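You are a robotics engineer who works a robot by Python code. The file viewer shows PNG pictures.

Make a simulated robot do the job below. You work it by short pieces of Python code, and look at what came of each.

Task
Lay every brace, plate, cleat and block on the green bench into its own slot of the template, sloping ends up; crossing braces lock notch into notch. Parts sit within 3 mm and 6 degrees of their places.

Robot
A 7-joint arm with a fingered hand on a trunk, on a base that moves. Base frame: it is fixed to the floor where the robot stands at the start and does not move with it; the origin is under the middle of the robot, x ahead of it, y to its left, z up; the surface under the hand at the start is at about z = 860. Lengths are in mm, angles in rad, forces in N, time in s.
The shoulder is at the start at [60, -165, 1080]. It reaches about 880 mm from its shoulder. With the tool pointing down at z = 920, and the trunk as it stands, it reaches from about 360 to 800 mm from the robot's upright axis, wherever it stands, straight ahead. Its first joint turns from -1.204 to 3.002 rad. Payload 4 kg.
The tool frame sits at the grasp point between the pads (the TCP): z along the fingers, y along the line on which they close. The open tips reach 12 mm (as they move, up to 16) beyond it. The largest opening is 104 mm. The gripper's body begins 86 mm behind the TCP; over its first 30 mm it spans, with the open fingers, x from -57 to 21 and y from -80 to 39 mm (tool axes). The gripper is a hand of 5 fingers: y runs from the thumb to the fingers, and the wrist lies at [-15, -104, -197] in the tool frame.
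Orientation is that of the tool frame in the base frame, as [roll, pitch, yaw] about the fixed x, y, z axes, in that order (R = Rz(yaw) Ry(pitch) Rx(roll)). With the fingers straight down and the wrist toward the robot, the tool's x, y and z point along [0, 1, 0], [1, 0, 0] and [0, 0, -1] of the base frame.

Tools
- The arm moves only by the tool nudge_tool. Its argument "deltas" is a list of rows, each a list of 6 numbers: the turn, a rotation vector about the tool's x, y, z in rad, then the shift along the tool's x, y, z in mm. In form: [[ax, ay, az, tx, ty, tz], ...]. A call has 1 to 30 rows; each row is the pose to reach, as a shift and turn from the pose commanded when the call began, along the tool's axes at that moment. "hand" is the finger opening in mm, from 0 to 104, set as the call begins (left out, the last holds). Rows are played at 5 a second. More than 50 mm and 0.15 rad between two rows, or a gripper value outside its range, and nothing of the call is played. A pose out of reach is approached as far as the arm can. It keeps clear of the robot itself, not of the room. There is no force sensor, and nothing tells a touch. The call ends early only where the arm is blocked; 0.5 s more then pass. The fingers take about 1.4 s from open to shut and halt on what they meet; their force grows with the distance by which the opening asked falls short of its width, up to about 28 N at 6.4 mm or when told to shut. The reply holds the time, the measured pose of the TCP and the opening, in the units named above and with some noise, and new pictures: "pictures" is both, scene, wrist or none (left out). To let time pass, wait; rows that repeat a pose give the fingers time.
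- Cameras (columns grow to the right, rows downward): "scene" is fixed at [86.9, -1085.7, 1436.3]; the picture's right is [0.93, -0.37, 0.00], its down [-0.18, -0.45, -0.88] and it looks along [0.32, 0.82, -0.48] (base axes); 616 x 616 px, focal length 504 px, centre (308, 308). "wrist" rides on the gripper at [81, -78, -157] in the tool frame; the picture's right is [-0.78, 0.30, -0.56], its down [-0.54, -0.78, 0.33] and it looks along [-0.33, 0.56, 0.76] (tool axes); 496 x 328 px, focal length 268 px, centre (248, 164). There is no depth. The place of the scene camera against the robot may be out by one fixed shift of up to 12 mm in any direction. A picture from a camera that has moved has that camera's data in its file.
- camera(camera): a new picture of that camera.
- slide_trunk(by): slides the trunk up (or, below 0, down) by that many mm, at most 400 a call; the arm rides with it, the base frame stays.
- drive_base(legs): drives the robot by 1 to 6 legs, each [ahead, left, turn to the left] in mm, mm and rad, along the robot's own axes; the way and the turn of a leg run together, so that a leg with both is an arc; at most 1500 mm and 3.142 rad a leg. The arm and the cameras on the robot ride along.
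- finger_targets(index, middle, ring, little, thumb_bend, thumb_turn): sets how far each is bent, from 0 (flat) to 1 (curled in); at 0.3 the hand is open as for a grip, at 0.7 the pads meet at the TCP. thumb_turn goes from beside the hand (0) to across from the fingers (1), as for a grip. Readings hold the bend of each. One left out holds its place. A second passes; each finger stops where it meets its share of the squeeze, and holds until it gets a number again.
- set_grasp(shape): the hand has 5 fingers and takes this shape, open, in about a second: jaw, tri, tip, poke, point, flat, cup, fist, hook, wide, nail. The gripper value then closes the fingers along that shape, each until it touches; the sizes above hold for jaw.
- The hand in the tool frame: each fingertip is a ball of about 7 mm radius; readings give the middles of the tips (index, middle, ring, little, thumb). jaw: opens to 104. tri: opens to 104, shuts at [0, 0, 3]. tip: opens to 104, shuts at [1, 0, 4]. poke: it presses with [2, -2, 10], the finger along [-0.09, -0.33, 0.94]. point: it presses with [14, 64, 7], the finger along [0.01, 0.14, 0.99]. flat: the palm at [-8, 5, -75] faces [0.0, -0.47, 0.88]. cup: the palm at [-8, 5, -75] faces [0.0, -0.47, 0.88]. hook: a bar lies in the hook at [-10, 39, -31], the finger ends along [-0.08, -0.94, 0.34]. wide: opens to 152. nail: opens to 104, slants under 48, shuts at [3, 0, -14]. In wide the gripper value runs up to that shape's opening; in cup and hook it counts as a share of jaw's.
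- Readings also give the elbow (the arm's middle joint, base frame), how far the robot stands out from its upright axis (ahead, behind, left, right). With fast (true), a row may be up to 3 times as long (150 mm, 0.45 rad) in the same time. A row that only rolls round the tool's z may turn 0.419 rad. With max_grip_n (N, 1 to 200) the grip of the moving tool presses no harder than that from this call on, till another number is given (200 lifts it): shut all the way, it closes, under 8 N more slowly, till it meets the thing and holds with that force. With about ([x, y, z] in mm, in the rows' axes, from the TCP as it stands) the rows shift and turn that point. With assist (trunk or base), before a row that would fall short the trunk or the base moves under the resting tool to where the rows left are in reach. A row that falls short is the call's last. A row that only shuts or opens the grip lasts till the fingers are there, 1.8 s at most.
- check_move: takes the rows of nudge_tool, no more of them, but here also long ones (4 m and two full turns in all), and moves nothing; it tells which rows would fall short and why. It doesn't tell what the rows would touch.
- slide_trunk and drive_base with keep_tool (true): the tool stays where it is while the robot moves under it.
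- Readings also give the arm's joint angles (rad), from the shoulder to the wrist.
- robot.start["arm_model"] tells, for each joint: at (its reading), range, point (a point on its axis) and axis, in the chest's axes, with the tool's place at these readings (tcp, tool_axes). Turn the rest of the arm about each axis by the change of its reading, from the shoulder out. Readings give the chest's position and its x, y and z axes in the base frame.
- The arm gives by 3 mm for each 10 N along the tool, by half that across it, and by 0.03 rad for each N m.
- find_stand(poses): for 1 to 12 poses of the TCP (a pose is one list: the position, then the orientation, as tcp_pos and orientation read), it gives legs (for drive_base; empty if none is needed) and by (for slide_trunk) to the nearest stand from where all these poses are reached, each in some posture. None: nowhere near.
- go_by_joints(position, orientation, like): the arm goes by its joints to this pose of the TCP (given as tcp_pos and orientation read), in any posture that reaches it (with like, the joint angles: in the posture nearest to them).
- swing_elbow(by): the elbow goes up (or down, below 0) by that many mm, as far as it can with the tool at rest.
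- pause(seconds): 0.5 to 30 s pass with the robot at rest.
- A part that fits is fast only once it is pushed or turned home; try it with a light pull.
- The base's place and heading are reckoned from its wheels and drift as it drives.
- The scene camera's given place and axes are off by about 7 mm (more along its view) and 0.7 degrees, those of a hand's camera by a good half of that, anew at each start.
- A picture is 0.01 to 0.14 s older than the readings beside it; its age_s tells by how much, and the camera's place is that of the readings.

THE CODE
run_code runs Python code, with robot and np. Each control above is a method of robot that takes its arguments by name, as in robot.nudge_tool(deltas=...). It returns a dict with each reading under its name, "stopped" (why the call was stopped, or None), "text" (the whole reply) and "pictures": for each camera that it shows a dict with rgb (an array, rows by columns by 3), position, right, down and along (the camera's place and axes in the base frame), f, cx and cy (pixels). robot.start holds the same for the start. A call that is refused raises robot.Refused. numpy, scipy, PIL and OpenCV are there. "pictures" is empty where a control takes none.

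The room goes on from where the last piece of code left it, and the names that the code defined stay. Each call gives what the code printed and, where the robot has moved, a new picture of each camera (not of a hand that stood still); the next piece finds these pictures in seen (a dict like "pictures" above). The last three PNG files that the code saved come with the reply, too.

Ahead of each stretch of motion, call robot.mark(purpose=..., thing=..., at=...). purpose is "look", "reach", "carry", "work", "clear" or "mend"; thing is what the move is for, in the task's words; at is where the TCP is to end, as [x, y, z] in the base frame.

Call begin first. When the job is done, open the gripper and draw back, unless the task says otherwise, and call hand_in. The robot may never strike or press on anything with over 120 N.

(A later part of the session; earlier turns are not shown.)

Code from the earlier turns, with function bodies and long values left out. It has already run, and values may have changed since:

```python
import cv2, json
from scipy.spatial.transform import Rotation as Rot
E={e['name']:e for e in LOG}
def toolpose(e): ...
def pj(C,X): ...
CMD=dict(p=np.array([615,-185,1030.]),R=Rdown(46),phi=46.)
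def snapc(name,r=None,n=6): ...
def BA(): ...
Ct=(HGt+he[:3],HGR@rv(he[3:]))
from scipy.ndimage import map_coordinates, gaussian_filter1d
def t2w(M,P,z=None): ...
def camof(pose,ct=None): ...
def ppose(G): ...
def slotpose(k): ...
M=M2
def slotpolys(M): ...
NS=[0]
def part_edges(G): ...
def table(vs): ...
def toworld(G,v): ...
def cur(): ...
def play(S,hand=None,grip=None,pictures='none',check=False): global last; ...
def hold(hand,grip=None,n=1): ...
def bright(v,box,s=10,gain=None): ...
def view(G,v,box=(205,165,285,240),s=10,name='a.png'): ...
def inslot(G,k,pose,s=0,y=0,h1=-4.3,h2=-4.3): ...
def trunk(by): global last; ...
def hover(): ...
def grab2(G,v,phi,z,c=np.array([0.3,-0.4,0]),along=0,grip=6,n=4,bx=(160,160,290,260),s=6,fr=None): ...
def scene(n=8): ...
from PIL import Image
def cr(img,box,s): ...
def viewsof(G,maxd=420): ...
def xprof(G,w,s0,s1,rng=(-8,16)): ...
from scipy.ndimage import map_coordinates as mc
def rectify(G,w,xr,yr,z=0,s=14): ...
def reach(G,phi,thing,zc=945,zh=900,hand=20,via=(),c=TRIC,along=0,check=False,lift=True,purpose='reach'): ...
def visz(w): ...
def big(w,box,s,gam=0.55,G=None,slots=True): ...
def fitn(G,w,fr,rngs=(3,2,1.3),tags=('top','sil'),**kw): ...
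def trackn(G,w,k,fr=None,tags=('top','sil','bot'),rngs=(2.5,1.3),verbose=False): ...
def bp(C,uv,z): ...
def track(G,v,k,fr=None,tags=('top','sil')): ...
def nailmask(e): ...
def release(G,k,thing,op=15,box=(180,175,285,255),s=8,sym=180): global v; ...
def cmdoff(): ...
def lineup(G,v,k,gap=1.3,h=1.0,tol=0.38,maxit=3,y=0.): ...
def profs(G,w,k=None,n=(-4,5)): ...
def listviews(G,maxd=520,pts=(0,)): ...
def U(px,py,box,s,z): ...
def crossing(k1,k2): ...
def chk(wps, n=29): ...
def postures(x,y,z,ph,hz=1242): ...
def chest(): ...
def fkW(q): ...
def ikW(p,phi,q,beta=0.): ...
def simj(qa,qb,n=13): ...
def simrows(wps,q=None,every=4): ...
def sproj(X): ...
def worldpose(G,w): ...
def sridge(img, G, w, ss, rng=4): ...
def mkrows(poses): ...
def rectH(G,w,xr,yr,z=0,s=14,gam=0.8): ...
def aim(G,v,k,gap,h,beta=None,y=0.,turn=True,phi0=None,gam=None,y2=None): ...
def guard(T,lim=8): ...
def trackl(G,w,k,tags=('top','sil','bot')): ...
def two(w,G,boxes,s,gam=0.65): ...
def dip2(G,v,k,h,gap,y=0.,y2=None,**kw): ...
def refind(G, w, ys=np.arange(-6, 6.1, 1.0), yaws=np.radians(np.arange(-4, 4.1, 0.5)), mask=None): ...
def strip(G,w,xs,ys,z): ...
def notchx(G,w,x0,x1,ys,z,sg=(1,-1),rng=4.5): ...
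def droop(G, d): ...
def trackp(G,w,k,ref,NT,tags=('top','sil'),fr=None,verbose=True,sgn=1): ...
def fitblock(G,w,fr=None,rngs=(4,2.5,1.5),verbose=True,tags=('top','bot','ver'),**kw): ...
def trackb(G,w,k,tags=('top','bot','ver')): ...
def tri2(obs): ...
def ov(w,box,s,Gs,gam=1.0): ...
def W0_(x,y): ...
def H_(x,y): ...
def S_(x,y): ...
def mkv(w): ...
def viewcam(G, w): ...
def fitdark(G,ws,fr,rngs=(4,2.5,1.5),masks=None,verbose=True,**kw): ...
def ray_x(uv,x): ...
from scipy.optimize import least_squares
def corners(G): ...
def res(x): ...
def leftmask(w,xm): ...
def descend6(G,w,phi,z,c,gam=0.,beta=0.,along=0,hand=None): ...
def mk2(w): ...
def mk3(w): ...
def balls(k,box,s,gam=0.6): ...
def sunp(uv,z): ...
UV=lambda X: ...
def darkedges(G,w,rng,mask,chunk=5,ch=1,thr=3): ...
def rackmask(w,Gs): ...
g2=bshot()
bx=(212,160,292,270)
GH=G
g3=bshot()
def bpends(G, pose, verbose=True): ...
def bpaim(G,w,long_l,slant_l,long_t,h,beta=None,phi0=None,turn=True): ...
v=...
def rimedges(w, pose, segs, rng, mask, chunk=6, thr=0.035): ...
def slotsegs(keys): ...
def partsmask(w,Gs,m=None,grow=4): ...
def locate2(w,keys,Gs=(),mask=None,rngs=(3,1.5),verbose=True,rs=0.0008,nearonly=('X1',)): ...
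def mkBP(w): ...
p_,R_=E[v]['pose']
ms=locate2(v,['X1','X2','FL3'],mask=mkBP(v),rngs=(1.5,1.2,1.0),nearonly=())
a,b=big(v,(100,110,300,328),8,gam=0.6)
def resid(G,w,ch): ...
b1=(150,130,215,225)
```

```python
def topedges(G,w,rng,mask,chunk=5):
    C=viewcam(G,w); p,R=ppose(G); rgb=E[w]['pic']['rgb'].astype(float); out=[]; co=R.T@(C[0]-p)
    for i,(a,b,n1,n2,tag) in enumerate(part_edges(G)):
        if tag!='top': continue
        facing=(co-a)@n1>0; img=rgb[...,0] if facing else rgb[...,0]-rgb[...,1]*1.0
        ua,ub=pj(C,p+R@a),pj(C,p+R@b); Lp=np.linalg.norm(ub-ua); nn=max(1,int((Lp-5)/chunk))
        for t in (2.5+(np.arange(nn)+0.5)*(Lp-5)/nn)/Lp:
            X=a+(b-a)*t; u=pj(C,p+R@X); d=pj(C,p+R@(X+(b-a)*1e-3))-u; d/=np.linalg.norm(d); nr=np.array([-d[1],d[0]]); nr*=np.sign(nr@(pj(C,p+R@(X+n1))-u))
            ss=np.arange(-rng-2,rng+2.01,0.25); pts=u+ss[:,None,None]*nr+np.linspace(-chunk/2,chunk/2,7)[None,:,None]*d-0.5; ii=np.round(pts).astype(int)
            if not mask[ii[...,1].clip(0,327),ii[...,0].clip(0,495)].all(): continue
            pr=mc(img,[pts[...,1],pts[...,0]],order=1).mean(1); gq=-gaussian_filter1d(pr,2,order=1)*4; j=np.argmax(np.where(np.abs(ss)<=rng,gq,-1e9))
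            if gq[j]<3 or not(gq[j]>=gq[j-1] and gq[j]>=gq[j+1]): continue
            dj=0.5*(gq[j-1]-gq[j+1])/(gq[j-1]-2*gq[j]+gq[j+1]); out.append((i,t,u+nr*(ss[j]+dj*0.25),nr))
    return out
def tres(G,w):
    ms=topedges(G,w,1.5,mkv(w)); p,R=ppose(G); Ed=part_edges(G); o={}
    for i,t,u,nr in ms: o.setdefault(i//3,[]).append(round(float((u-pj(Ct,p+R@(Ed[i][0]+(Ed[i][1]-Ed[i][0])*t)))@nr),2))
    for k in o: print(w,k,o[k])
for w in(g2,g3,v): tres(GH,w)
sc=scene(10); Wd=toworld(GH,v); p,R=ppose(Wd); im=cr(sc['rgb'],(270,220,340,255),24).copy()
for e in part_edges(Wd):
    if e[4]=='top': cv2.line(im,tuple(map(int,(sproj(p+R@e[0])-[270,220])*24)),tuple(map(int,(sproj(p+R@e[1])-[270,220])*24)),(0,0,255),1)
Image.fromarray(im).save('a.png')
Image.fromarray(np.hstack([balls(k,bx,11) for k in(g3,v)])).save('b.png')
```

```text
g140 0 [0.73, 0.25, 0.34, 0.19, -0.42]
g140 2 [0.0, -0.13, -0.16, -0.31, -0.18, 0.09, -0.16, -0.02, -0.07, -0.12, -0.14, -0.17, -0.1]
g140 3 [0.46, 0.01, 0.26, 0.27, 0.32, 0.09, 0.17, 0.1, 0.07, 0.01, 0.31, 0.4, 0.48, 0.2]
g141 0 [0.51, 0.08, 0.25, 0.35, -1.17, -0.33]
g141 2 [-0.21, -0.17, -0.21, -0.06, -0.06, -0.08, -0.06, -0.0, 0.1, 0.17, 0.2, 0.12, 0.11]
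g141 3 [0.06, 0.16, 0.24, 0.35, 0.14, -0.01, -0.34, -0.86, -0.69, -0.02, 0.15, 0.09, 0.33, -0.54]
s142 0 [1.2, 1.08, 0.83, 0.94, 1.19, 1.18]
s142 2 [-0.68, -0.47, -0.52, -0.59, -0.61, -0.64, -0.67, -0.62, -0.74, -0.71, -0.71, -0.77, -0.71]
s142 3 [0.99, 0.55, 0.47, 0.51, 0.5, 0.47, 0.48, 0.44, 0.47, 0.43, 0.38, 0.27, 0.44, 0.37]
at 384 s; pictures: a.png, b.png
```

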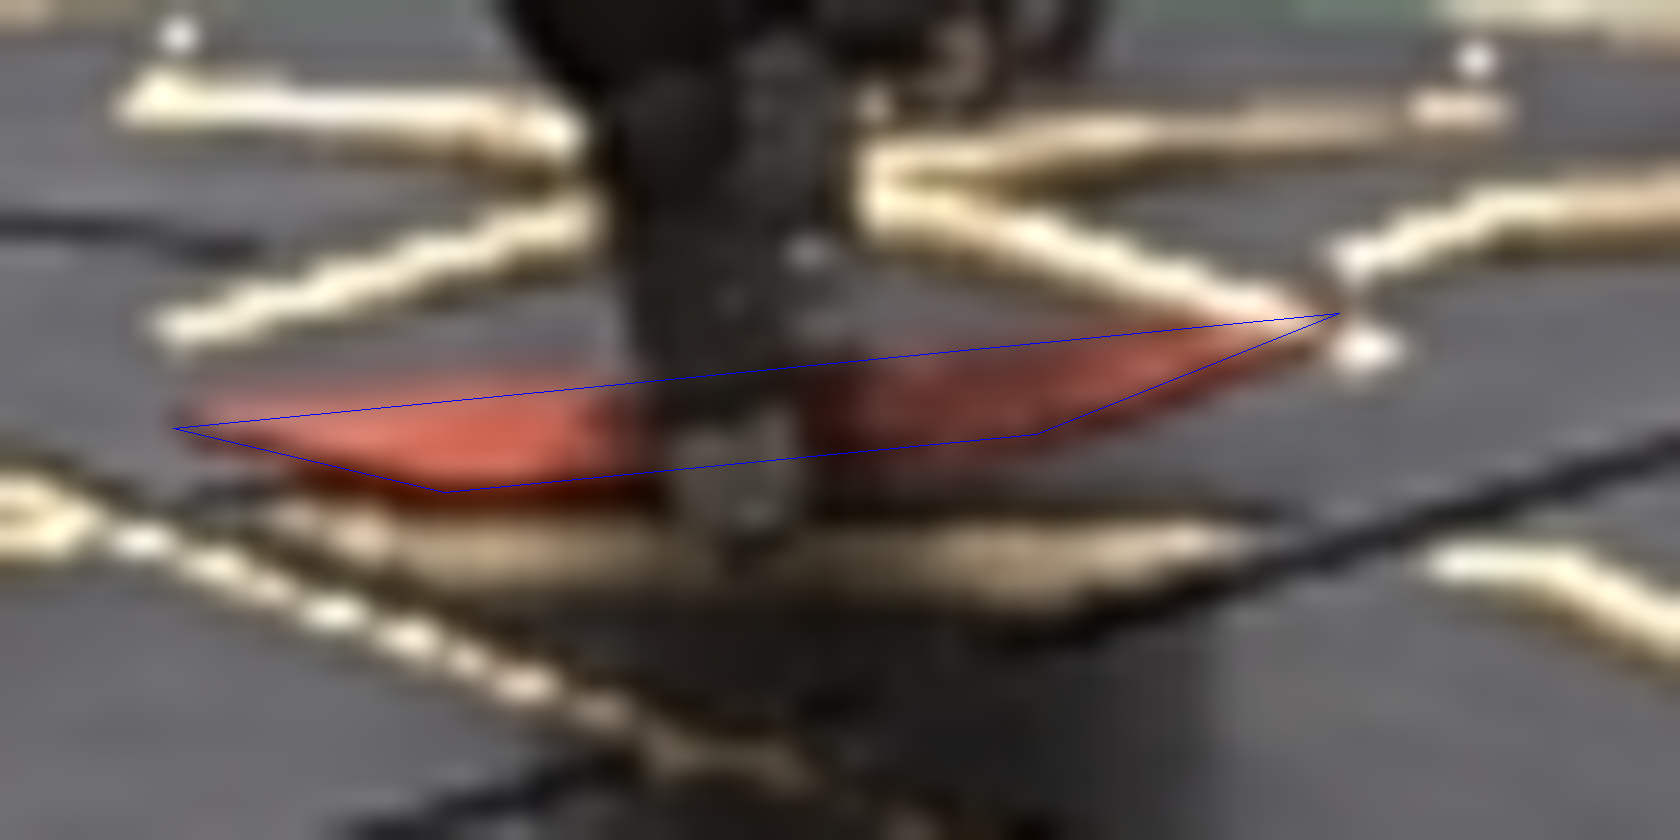

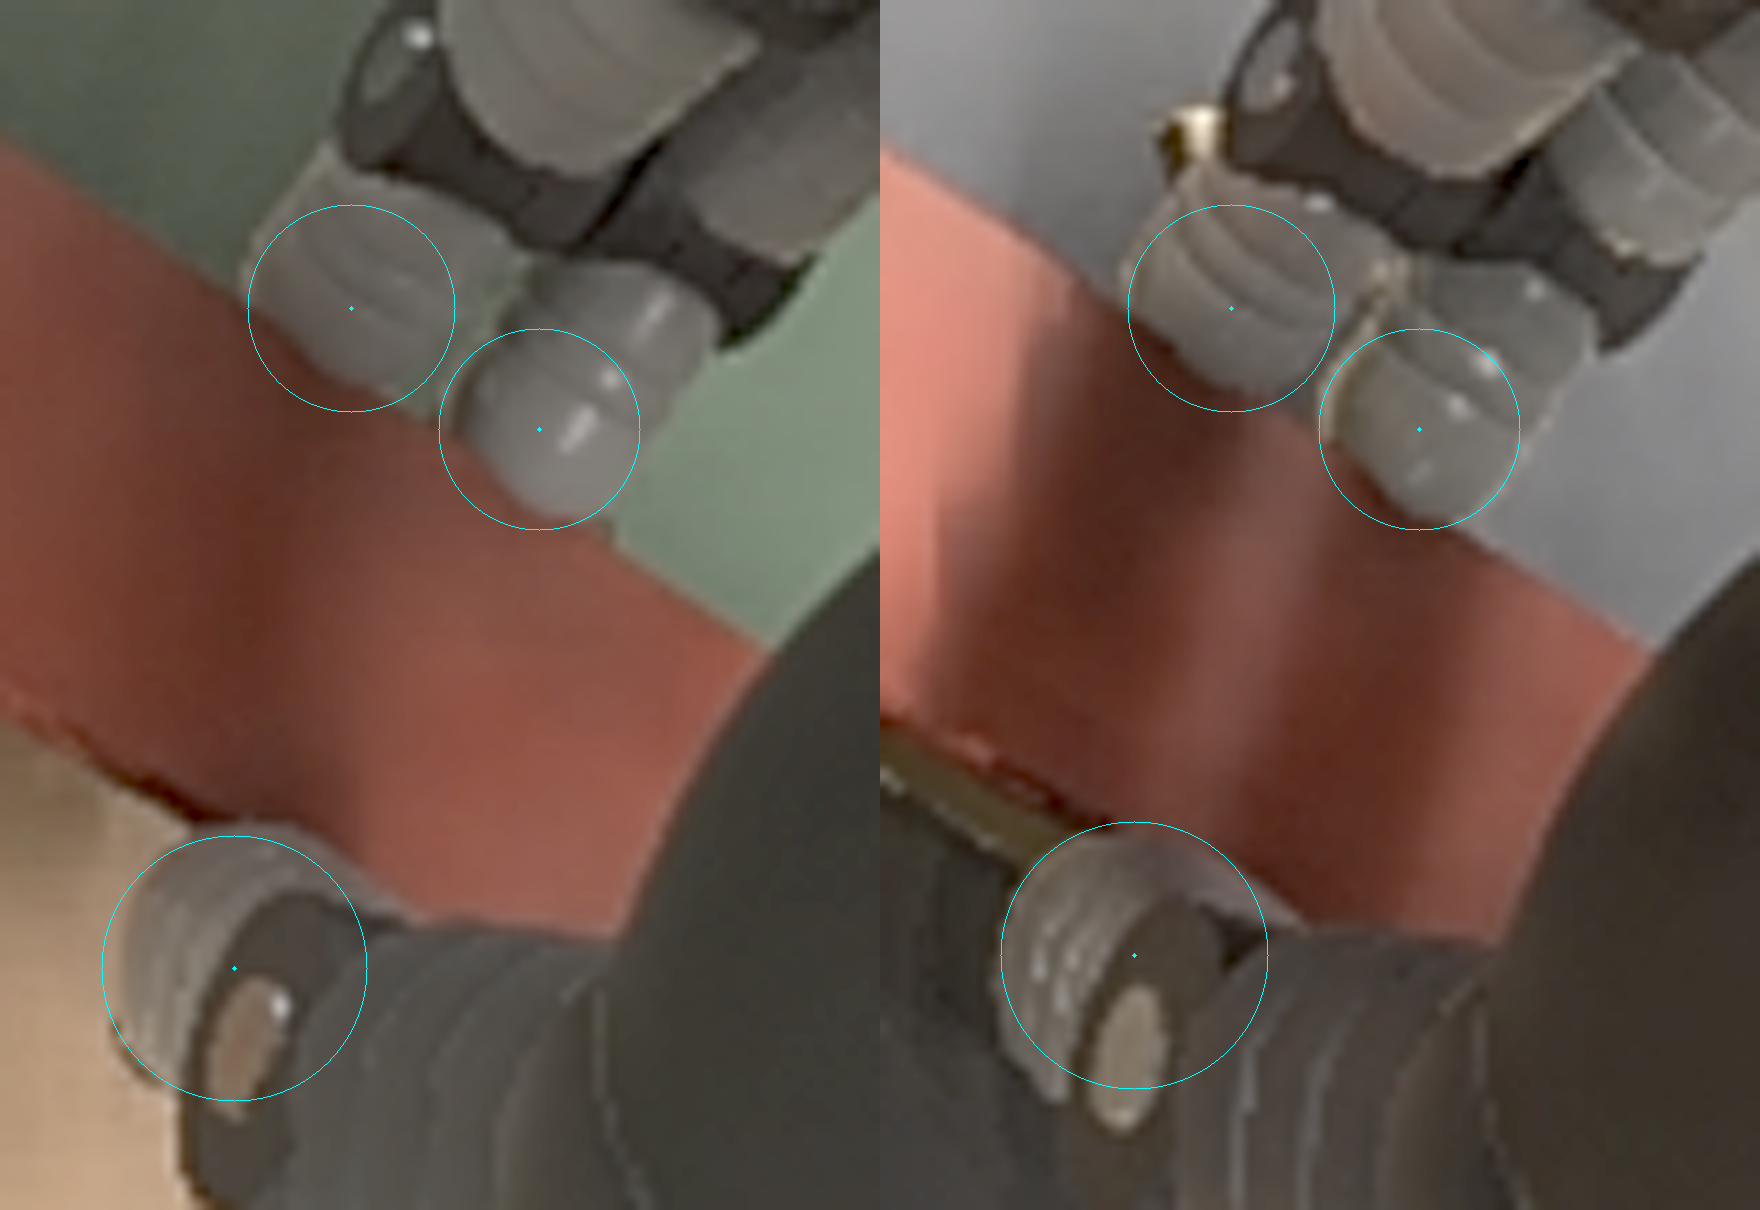

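```python
def fittop(G,w,fr,rngs=(2,1.3),verbose=True,mask=None):
    global darkedges
    keep=darkedges; darkedges=lambda G,w,rng,mask,**k: topedges(G,w,rng,mask)
    try: return fitdark(G,[w],fr,rngs=rngs,verbose=verbose,masks=None if mask is None else {w:mask})
    finally: darkedges=keep
G=dict(GH); fittop(G,v,dict(x=2,y=2,yaw=.02,z=1,pit=.01,rol=.02))
fittop(GH,v,dict(x=2,y=2,yaw=.02)); bpends(GH,E[v]['pose'])
def bpshot():
    NS[0]+=1; w='s'+str(NS[0]); snapc(w,n=6); e=E[w]; p0,R0=toolpose(e); pp,pR=E[v]['pose']; q0_,qR=toolpose(E[v]); e['pose']=(p0+(pp-q0_),R0)
    best=None
    for d in (0,-1.2,1.2):
        e['pose']=(p0+(pp-q0_)+d*np.array([-0.09,0.86,-0.68]),R0); ms=locate2(w,['X1','X2','FL3'],mask=mkBP(w),rngs=(2.0,1.2,1.0),nearonly=(),verbose=False)
        C=camof(e['pose']); sc_=sum((2.5 if not q[4] else 1) for q in ms if q[0]=='X1' and abs((pj(C,q[1])-q[2])@q[3])<0.9)
        print('  start',d,'score',sc_,np.round(e['pose'][0]-p0,2))
        if best is None or sc_>best[0]: best=(sc_,e['pose'])
    e['pose']=best[1]; locate2(w,['X1','X2','FL3'],mask=mkBP(w),rngs=(1.0,),nearonly=()); return w
def bpview(w,G):
    a,b=big(w,(140,125,290,328),6,G=G,gam=0.6); Image.fromarray(np.hstack([a,b])).save('a.png')
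    a,b=big(w,(150,130,200,180),18,G=G,gam=0.7); Image.fromarray(np.hstack([a,b])).save('b.png')
T=guard(bpaim(GH,v,1.0,1.1,0.6,0.8)); T0=cur(); print(T-T0)
play([T0+(T-T0)*0.4,T0+(T-T0)*0.8,T,T]); v0=v; v=bpshot(); table([v0,v]); print(E[v]['r']['opening'])
fittop(GH,v,dict(x=2,y=2,yaw=.02)); bpends(GH,E[v]['pose']); bpview(v,GH)
```

```text
n 33 med 0.04 sides [ 6  0 13 14] x -1.41(0.19) y -0.59(0.47) yaw 179.47(0.33) z 4.39(0.88) pit 0.37(0.56) rol -1.88(0.59)
n 33 med 0.08 sides [ 6  0 13 14] x -1.52(0.09) y -0.22(0.10) yaw 179.15(0.12)
lead tip: long 3.49 slant -0.96 h 4.62 | tail tip: long 3.37 slant -2.27 h 22.31 | short -2.76 -2.70 (h 9.0 17.8) | yaw 0.05
[ 1.34549689  2.27711324 -3.81543725  0.109922    0.          0.        ]
  start 0 score 26.0 [ 0.14 -0.09 -0.17]
  start -1.2 score 27.0 [ 0.15 -0.12 -0.17]
  start 1.2 score 26.0 [ 0.13 -0.05 -0.17]
s143 {('X1', True): (7, 0.42), ('X1', False): (8, 0.39), ('X2', True): (51, 0.18), ('X2', False): (51, 0.32), ('FL3', True): (14, 0.13), ('FL3', False): (13, 0.04)} vs readings [ 0.15 -0.1  -0.18] [1.3 0.3 0. ] sd [0.11 0.07 0.16] moved [-0.    0.02 -0.01]
 s142 t 384.2 off[-1.03 -1.58 -0.40  0.62 -0.19  0.85] [1.389, 0.574, -1.785, 1.869, 0.815, -0.785, 0.644]
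 s143 t 385.1 off[-0.07 -1.09 -1.09  2.26 -0.06 -0.97] dcmd[ 1.35  2.28 -3.82  1.92] dact[ 2.31  2.76 -4.50  0.10] [1.381, 0.565, -1.785, 1.852, 0.812, -0.778, 0.641]
29.6
n 33 med 0.08 sides [ 6  0 13 14] x -1.46(0.09) y -0.12(0.10) yaw 179.27(0.12)
lead tip: long 0.06 slant 2.21 h 0.18 | tail tip: long -0.34 slant -0.05 h 17.77 | short 0.74 0.94 (h 4.5 13.3) | yaw 0.16
at 385 s; pictures: scene, wrist, a.png, b.png
```

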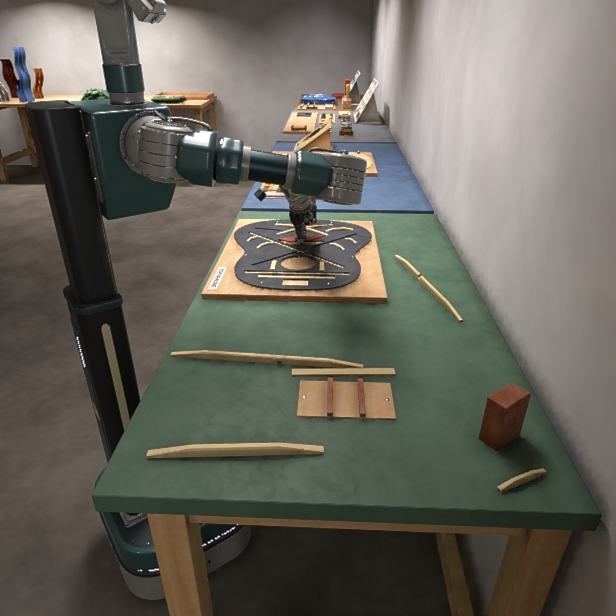

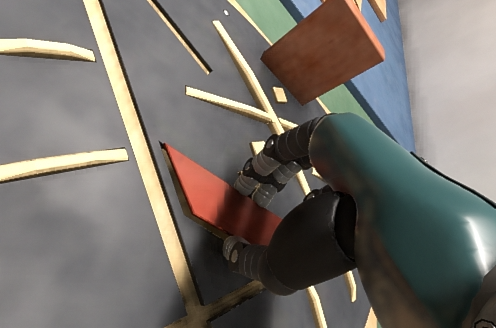

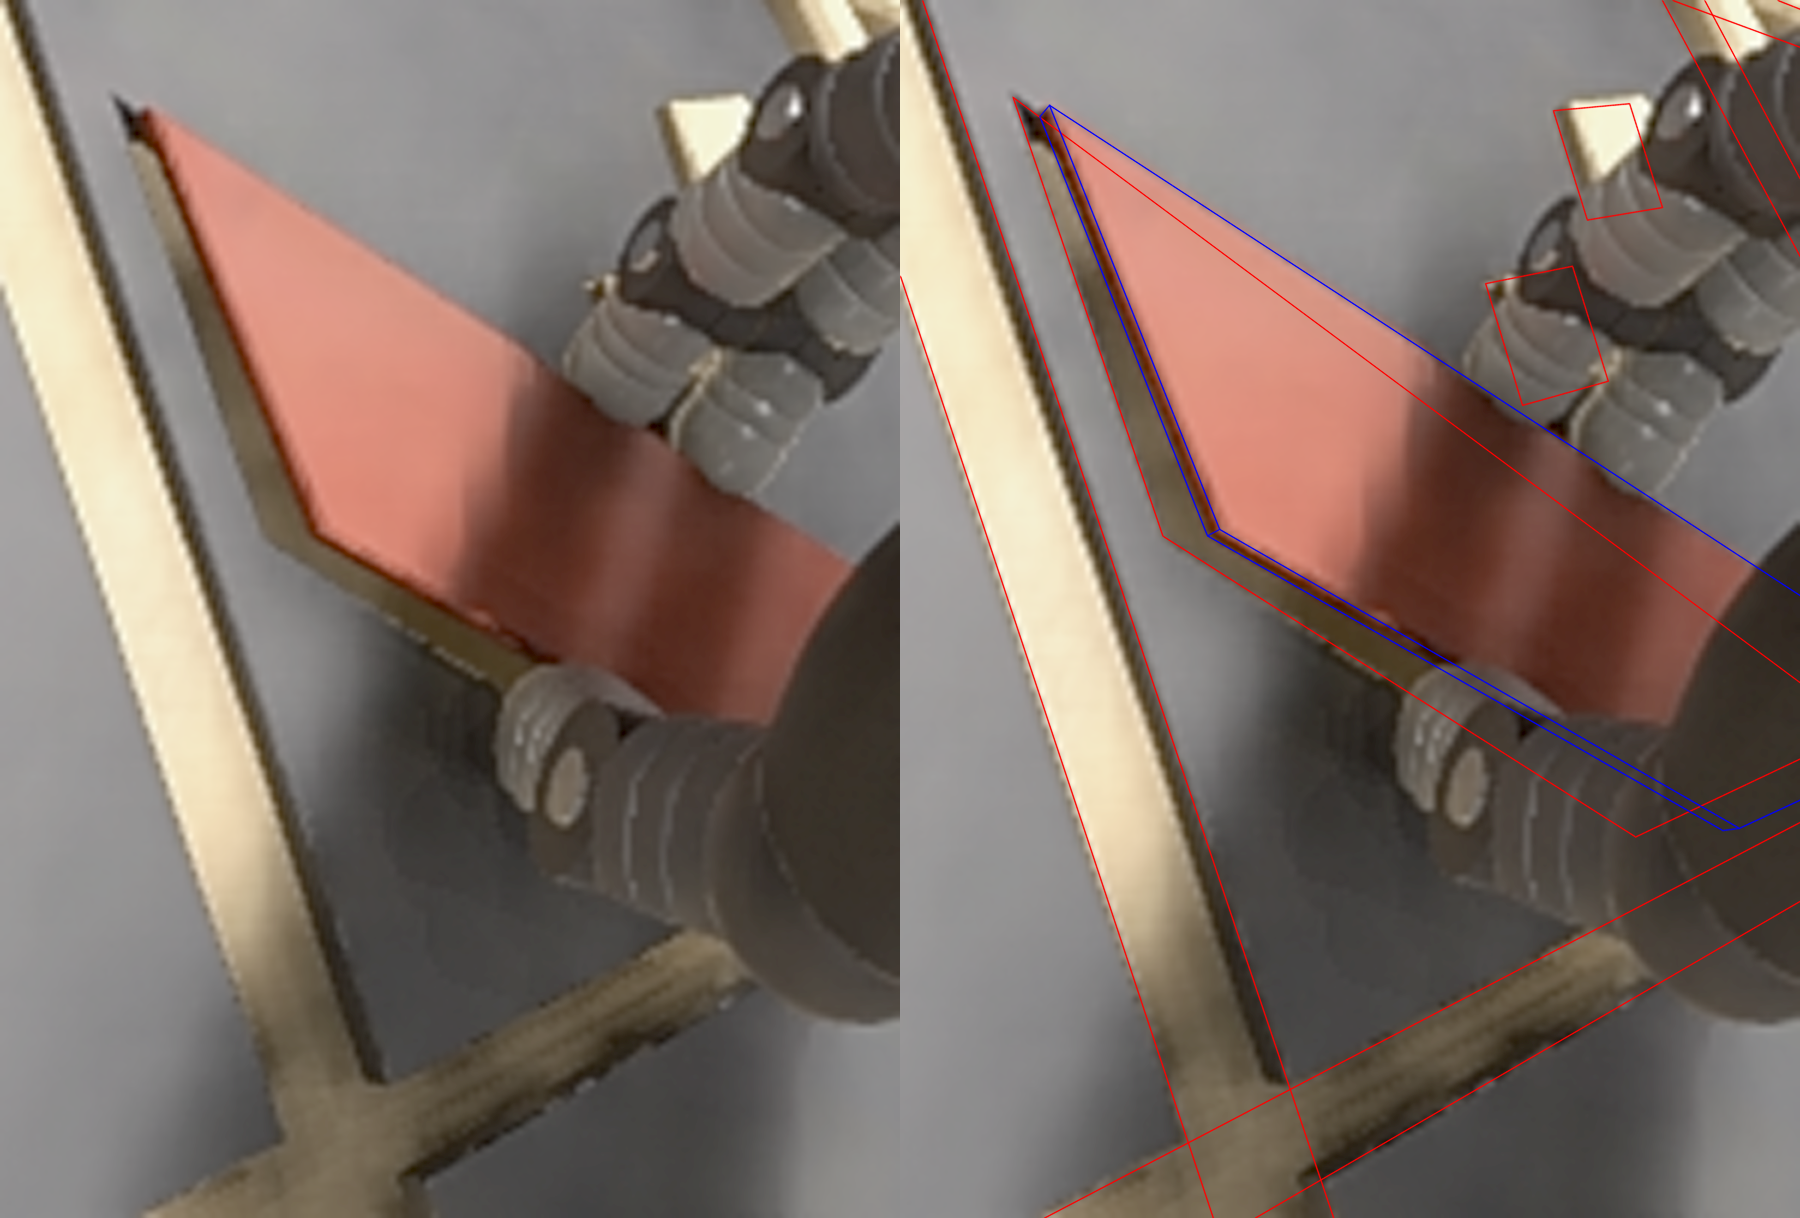

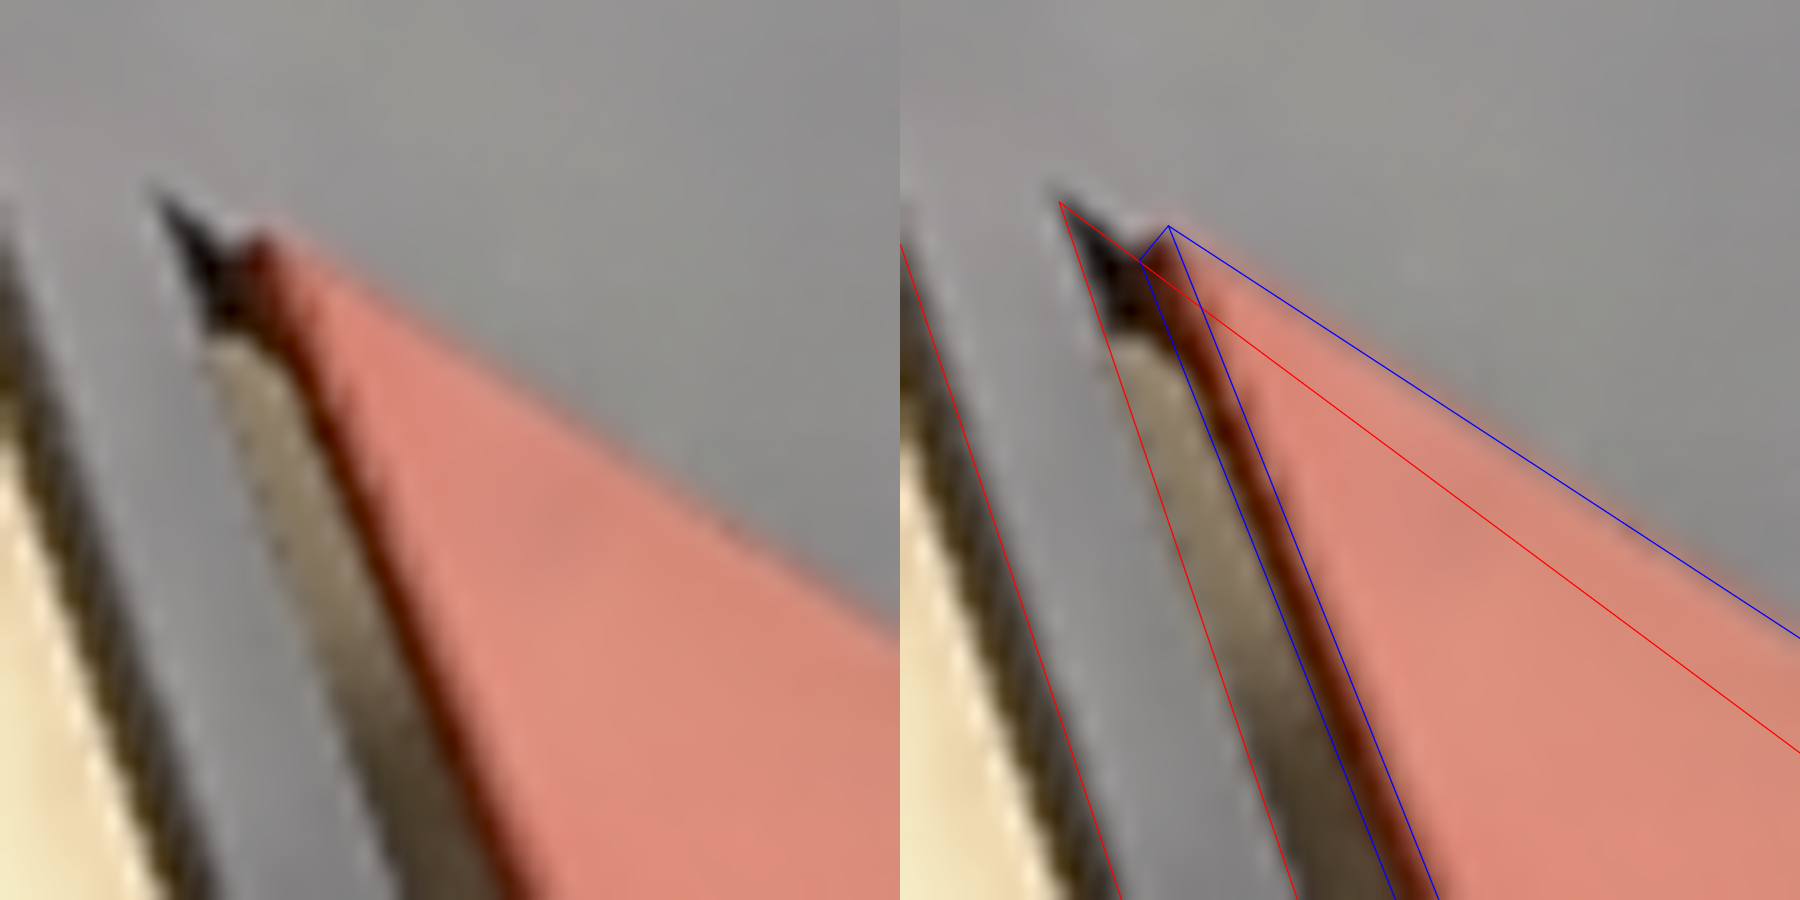

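```python
T=guard(bpaim(GH,v,0.55,0.9,0.15,-1.9)); T0=cur(); print(T-T0); A=T.copy(); A[2]=T0[2]
play([A,A,(A+T)/2,T,T]); v0=v; v=bpshot(); table([v0,v]); print(E[v]['r']['opening'])
fittop(GH,v,dict(x=2,y=2,yaw=.02)); bpends(GH,E[v]['pose']); bpview(v,GH)
```

```text
[-1.50990884  0.13569369 -2.08228734 -0.00075755  0.          0.        ]
  start 0 score 20.0 [-0.24  0.46 -0.54]
  start -1.2 score 6 [-0.09 -0.35 -0.16]
  start 1.2 score 20.0 [-0.25  0.48 -0.54]
s144 {('X1', False): (8, -0.01), ('X2', True): (52, 0.15), ('X2', False): (52, 0.26), ('FL3', True): (14, 0.08), ('FL3', False): (14, 0.02)} vs readings [-0.24  0.46 -0.54] [ 0.6  0.3 -0.6] sd [0.1  0.07 0.13] moved [ 0. -0. -0.]
 s143 t 385.1 off[-0.07 -1.09 -1.09  2.26 -0.06 -0.97] [1.381, 0.565, -1.785, 1.852, 0.812, -0.778, 0.641]
 s144 t 386.4 off[-1.04  0.01 -0.50 -1.71  1.95 -2.23] dcmd[-1.51  0.14 -2.08 -0.01] dact[-2.48  1.24 -1.50 -1.27] [1.375, 0.562, -1.784, 1.854, 0.805, -0.782, 0.646]
29.6
n 33 med 0.07 sides [ 6  0 13 14] x -1.60(0.09) y -0.10(0.11) yaw 179.58(0.12)
lead tip: long 0.29 slant 0.27 h -1.38 | tail tip: long -0.81 slant 2.08 h 16.20 | short 0.69 1.24 (h 3.1 11.9) | yaw 0.43
at 386 s; pictures: scene, wrist, a.png, b.png
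```

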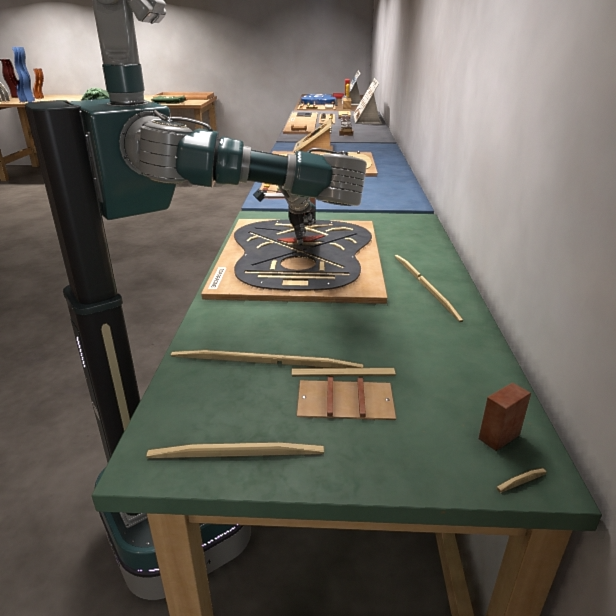

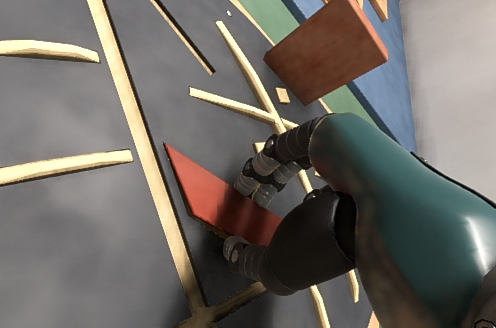

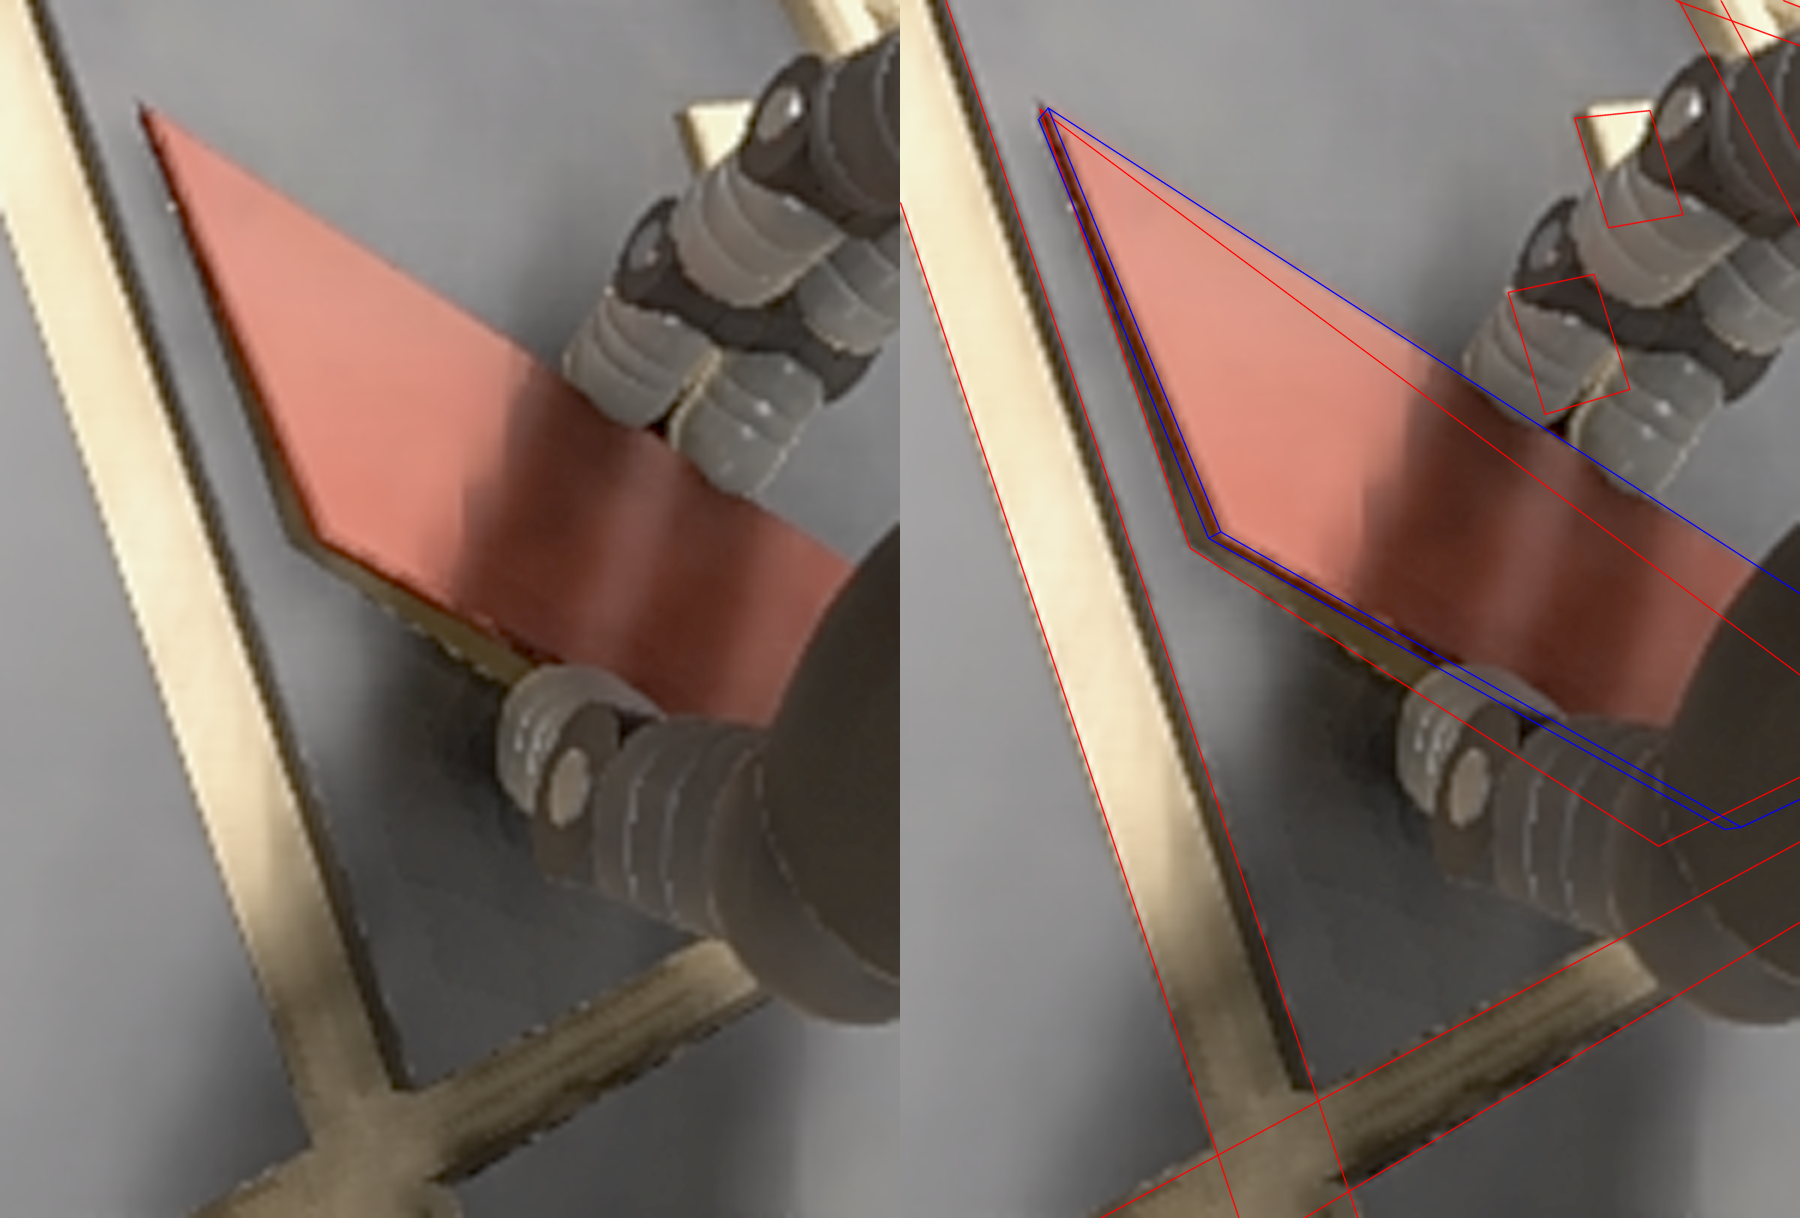

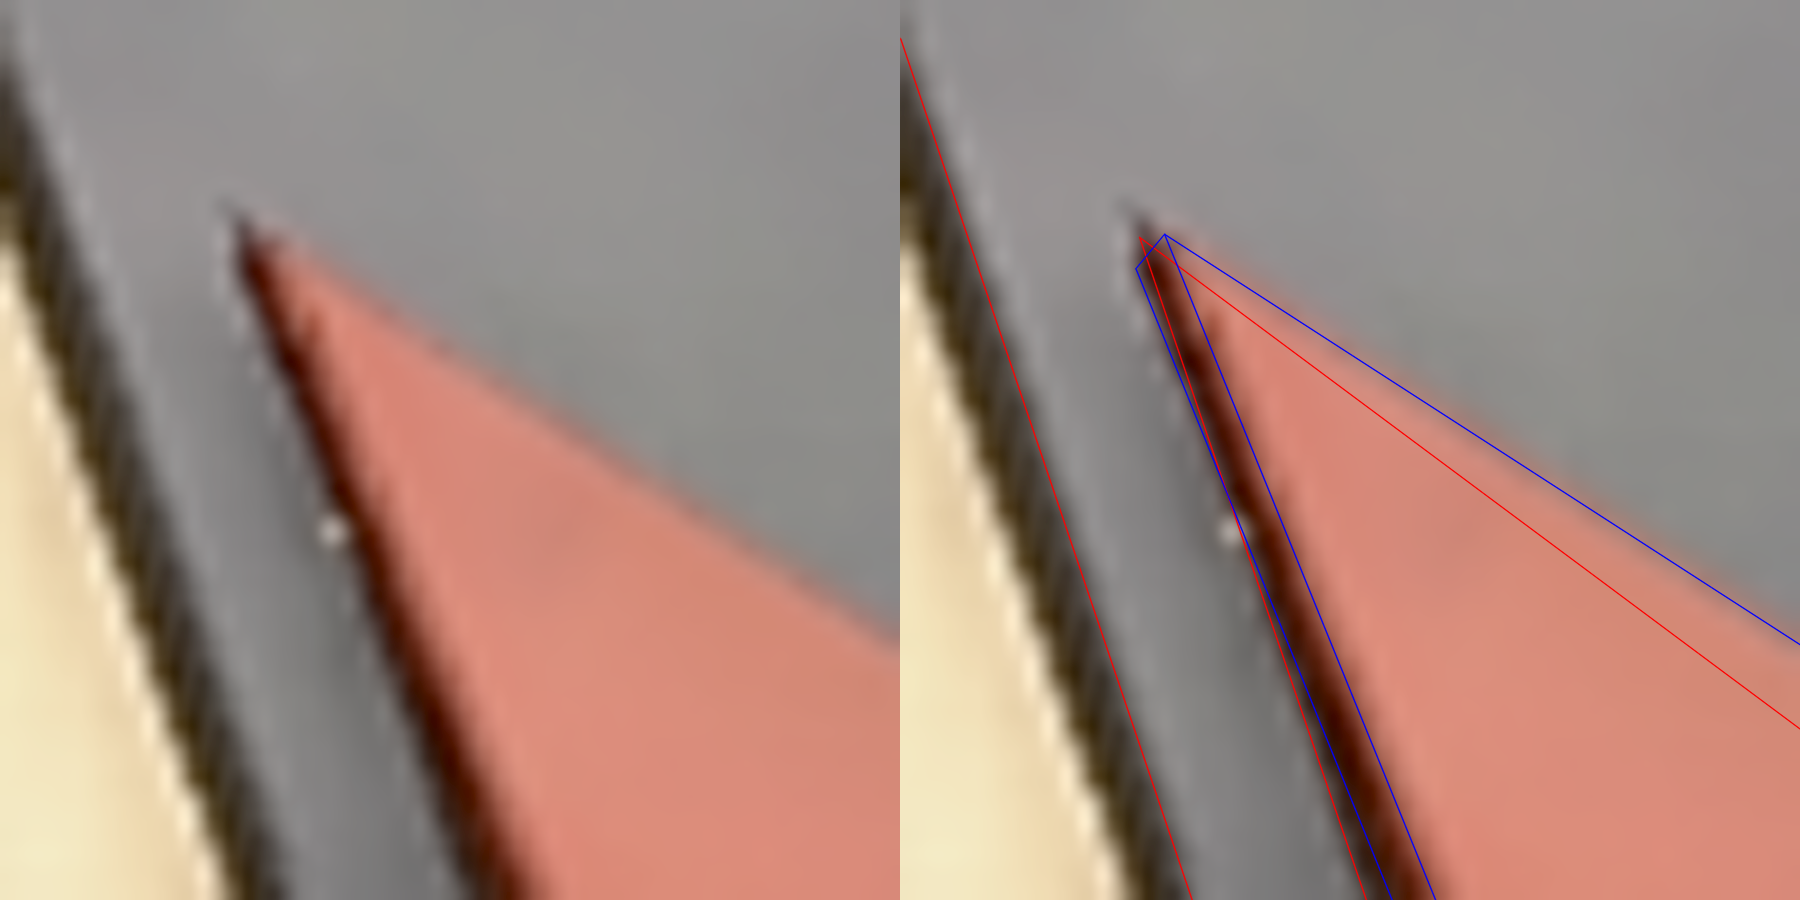

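```python
robot.mark(purpose='clear',thing='bridge plate',at=list(map(float,CMD['p'])))
r=hold(36); v0=v; v=bpshot()
c,ang=slotpose('BP'); H=dict({k:x for k,x in GH.items() if k not in('hand','_ms')},x=c[0],y=c[1],z=M['zt']-3.6,yaw=np.radians(ang),pit=0.,rol=0.)
bpview(v,H)
a,b=big(v,(140,125,370,328),7,G=H,gam=0.6); Image.fromarray(a).save('b.png')
sc=scene(10); Image.fromarray(cr(sc['rgb'],(270,220,340,255),24)).save('c.png')
```

```text
t 387.7 open 34.3 tips [[9.3, 22.1, 4.7], [-8.6, 23.6, 4.2], [-1.3, -24.1, 1.2]]
  start 0 score 20.0 [-0.06  0.43 -0.64]
  start -1.2 score 24.0 [ 0.05  0.29 -0.7 ]
  start 1.2 score 6 [-0.28  1.48 -1.11]
s145 {('X1', True): (4, 0.66), ('X1', False): (8, 0.18), ('X2', True): (51, 0.17), ('X2', False): (52, 0.39), ('FL3', True): (15, 0.1), ('FL3', False): (13, -0.02)} vs readings [ 0.02  0.34 -0.68] [ 2.  -0.  -0.3] sd [0.16 0.1  0.21] moved [-0.03  0.05  0.02]
at 388 s; pictures: scene, wrist, a.png, b.png, c.png
```

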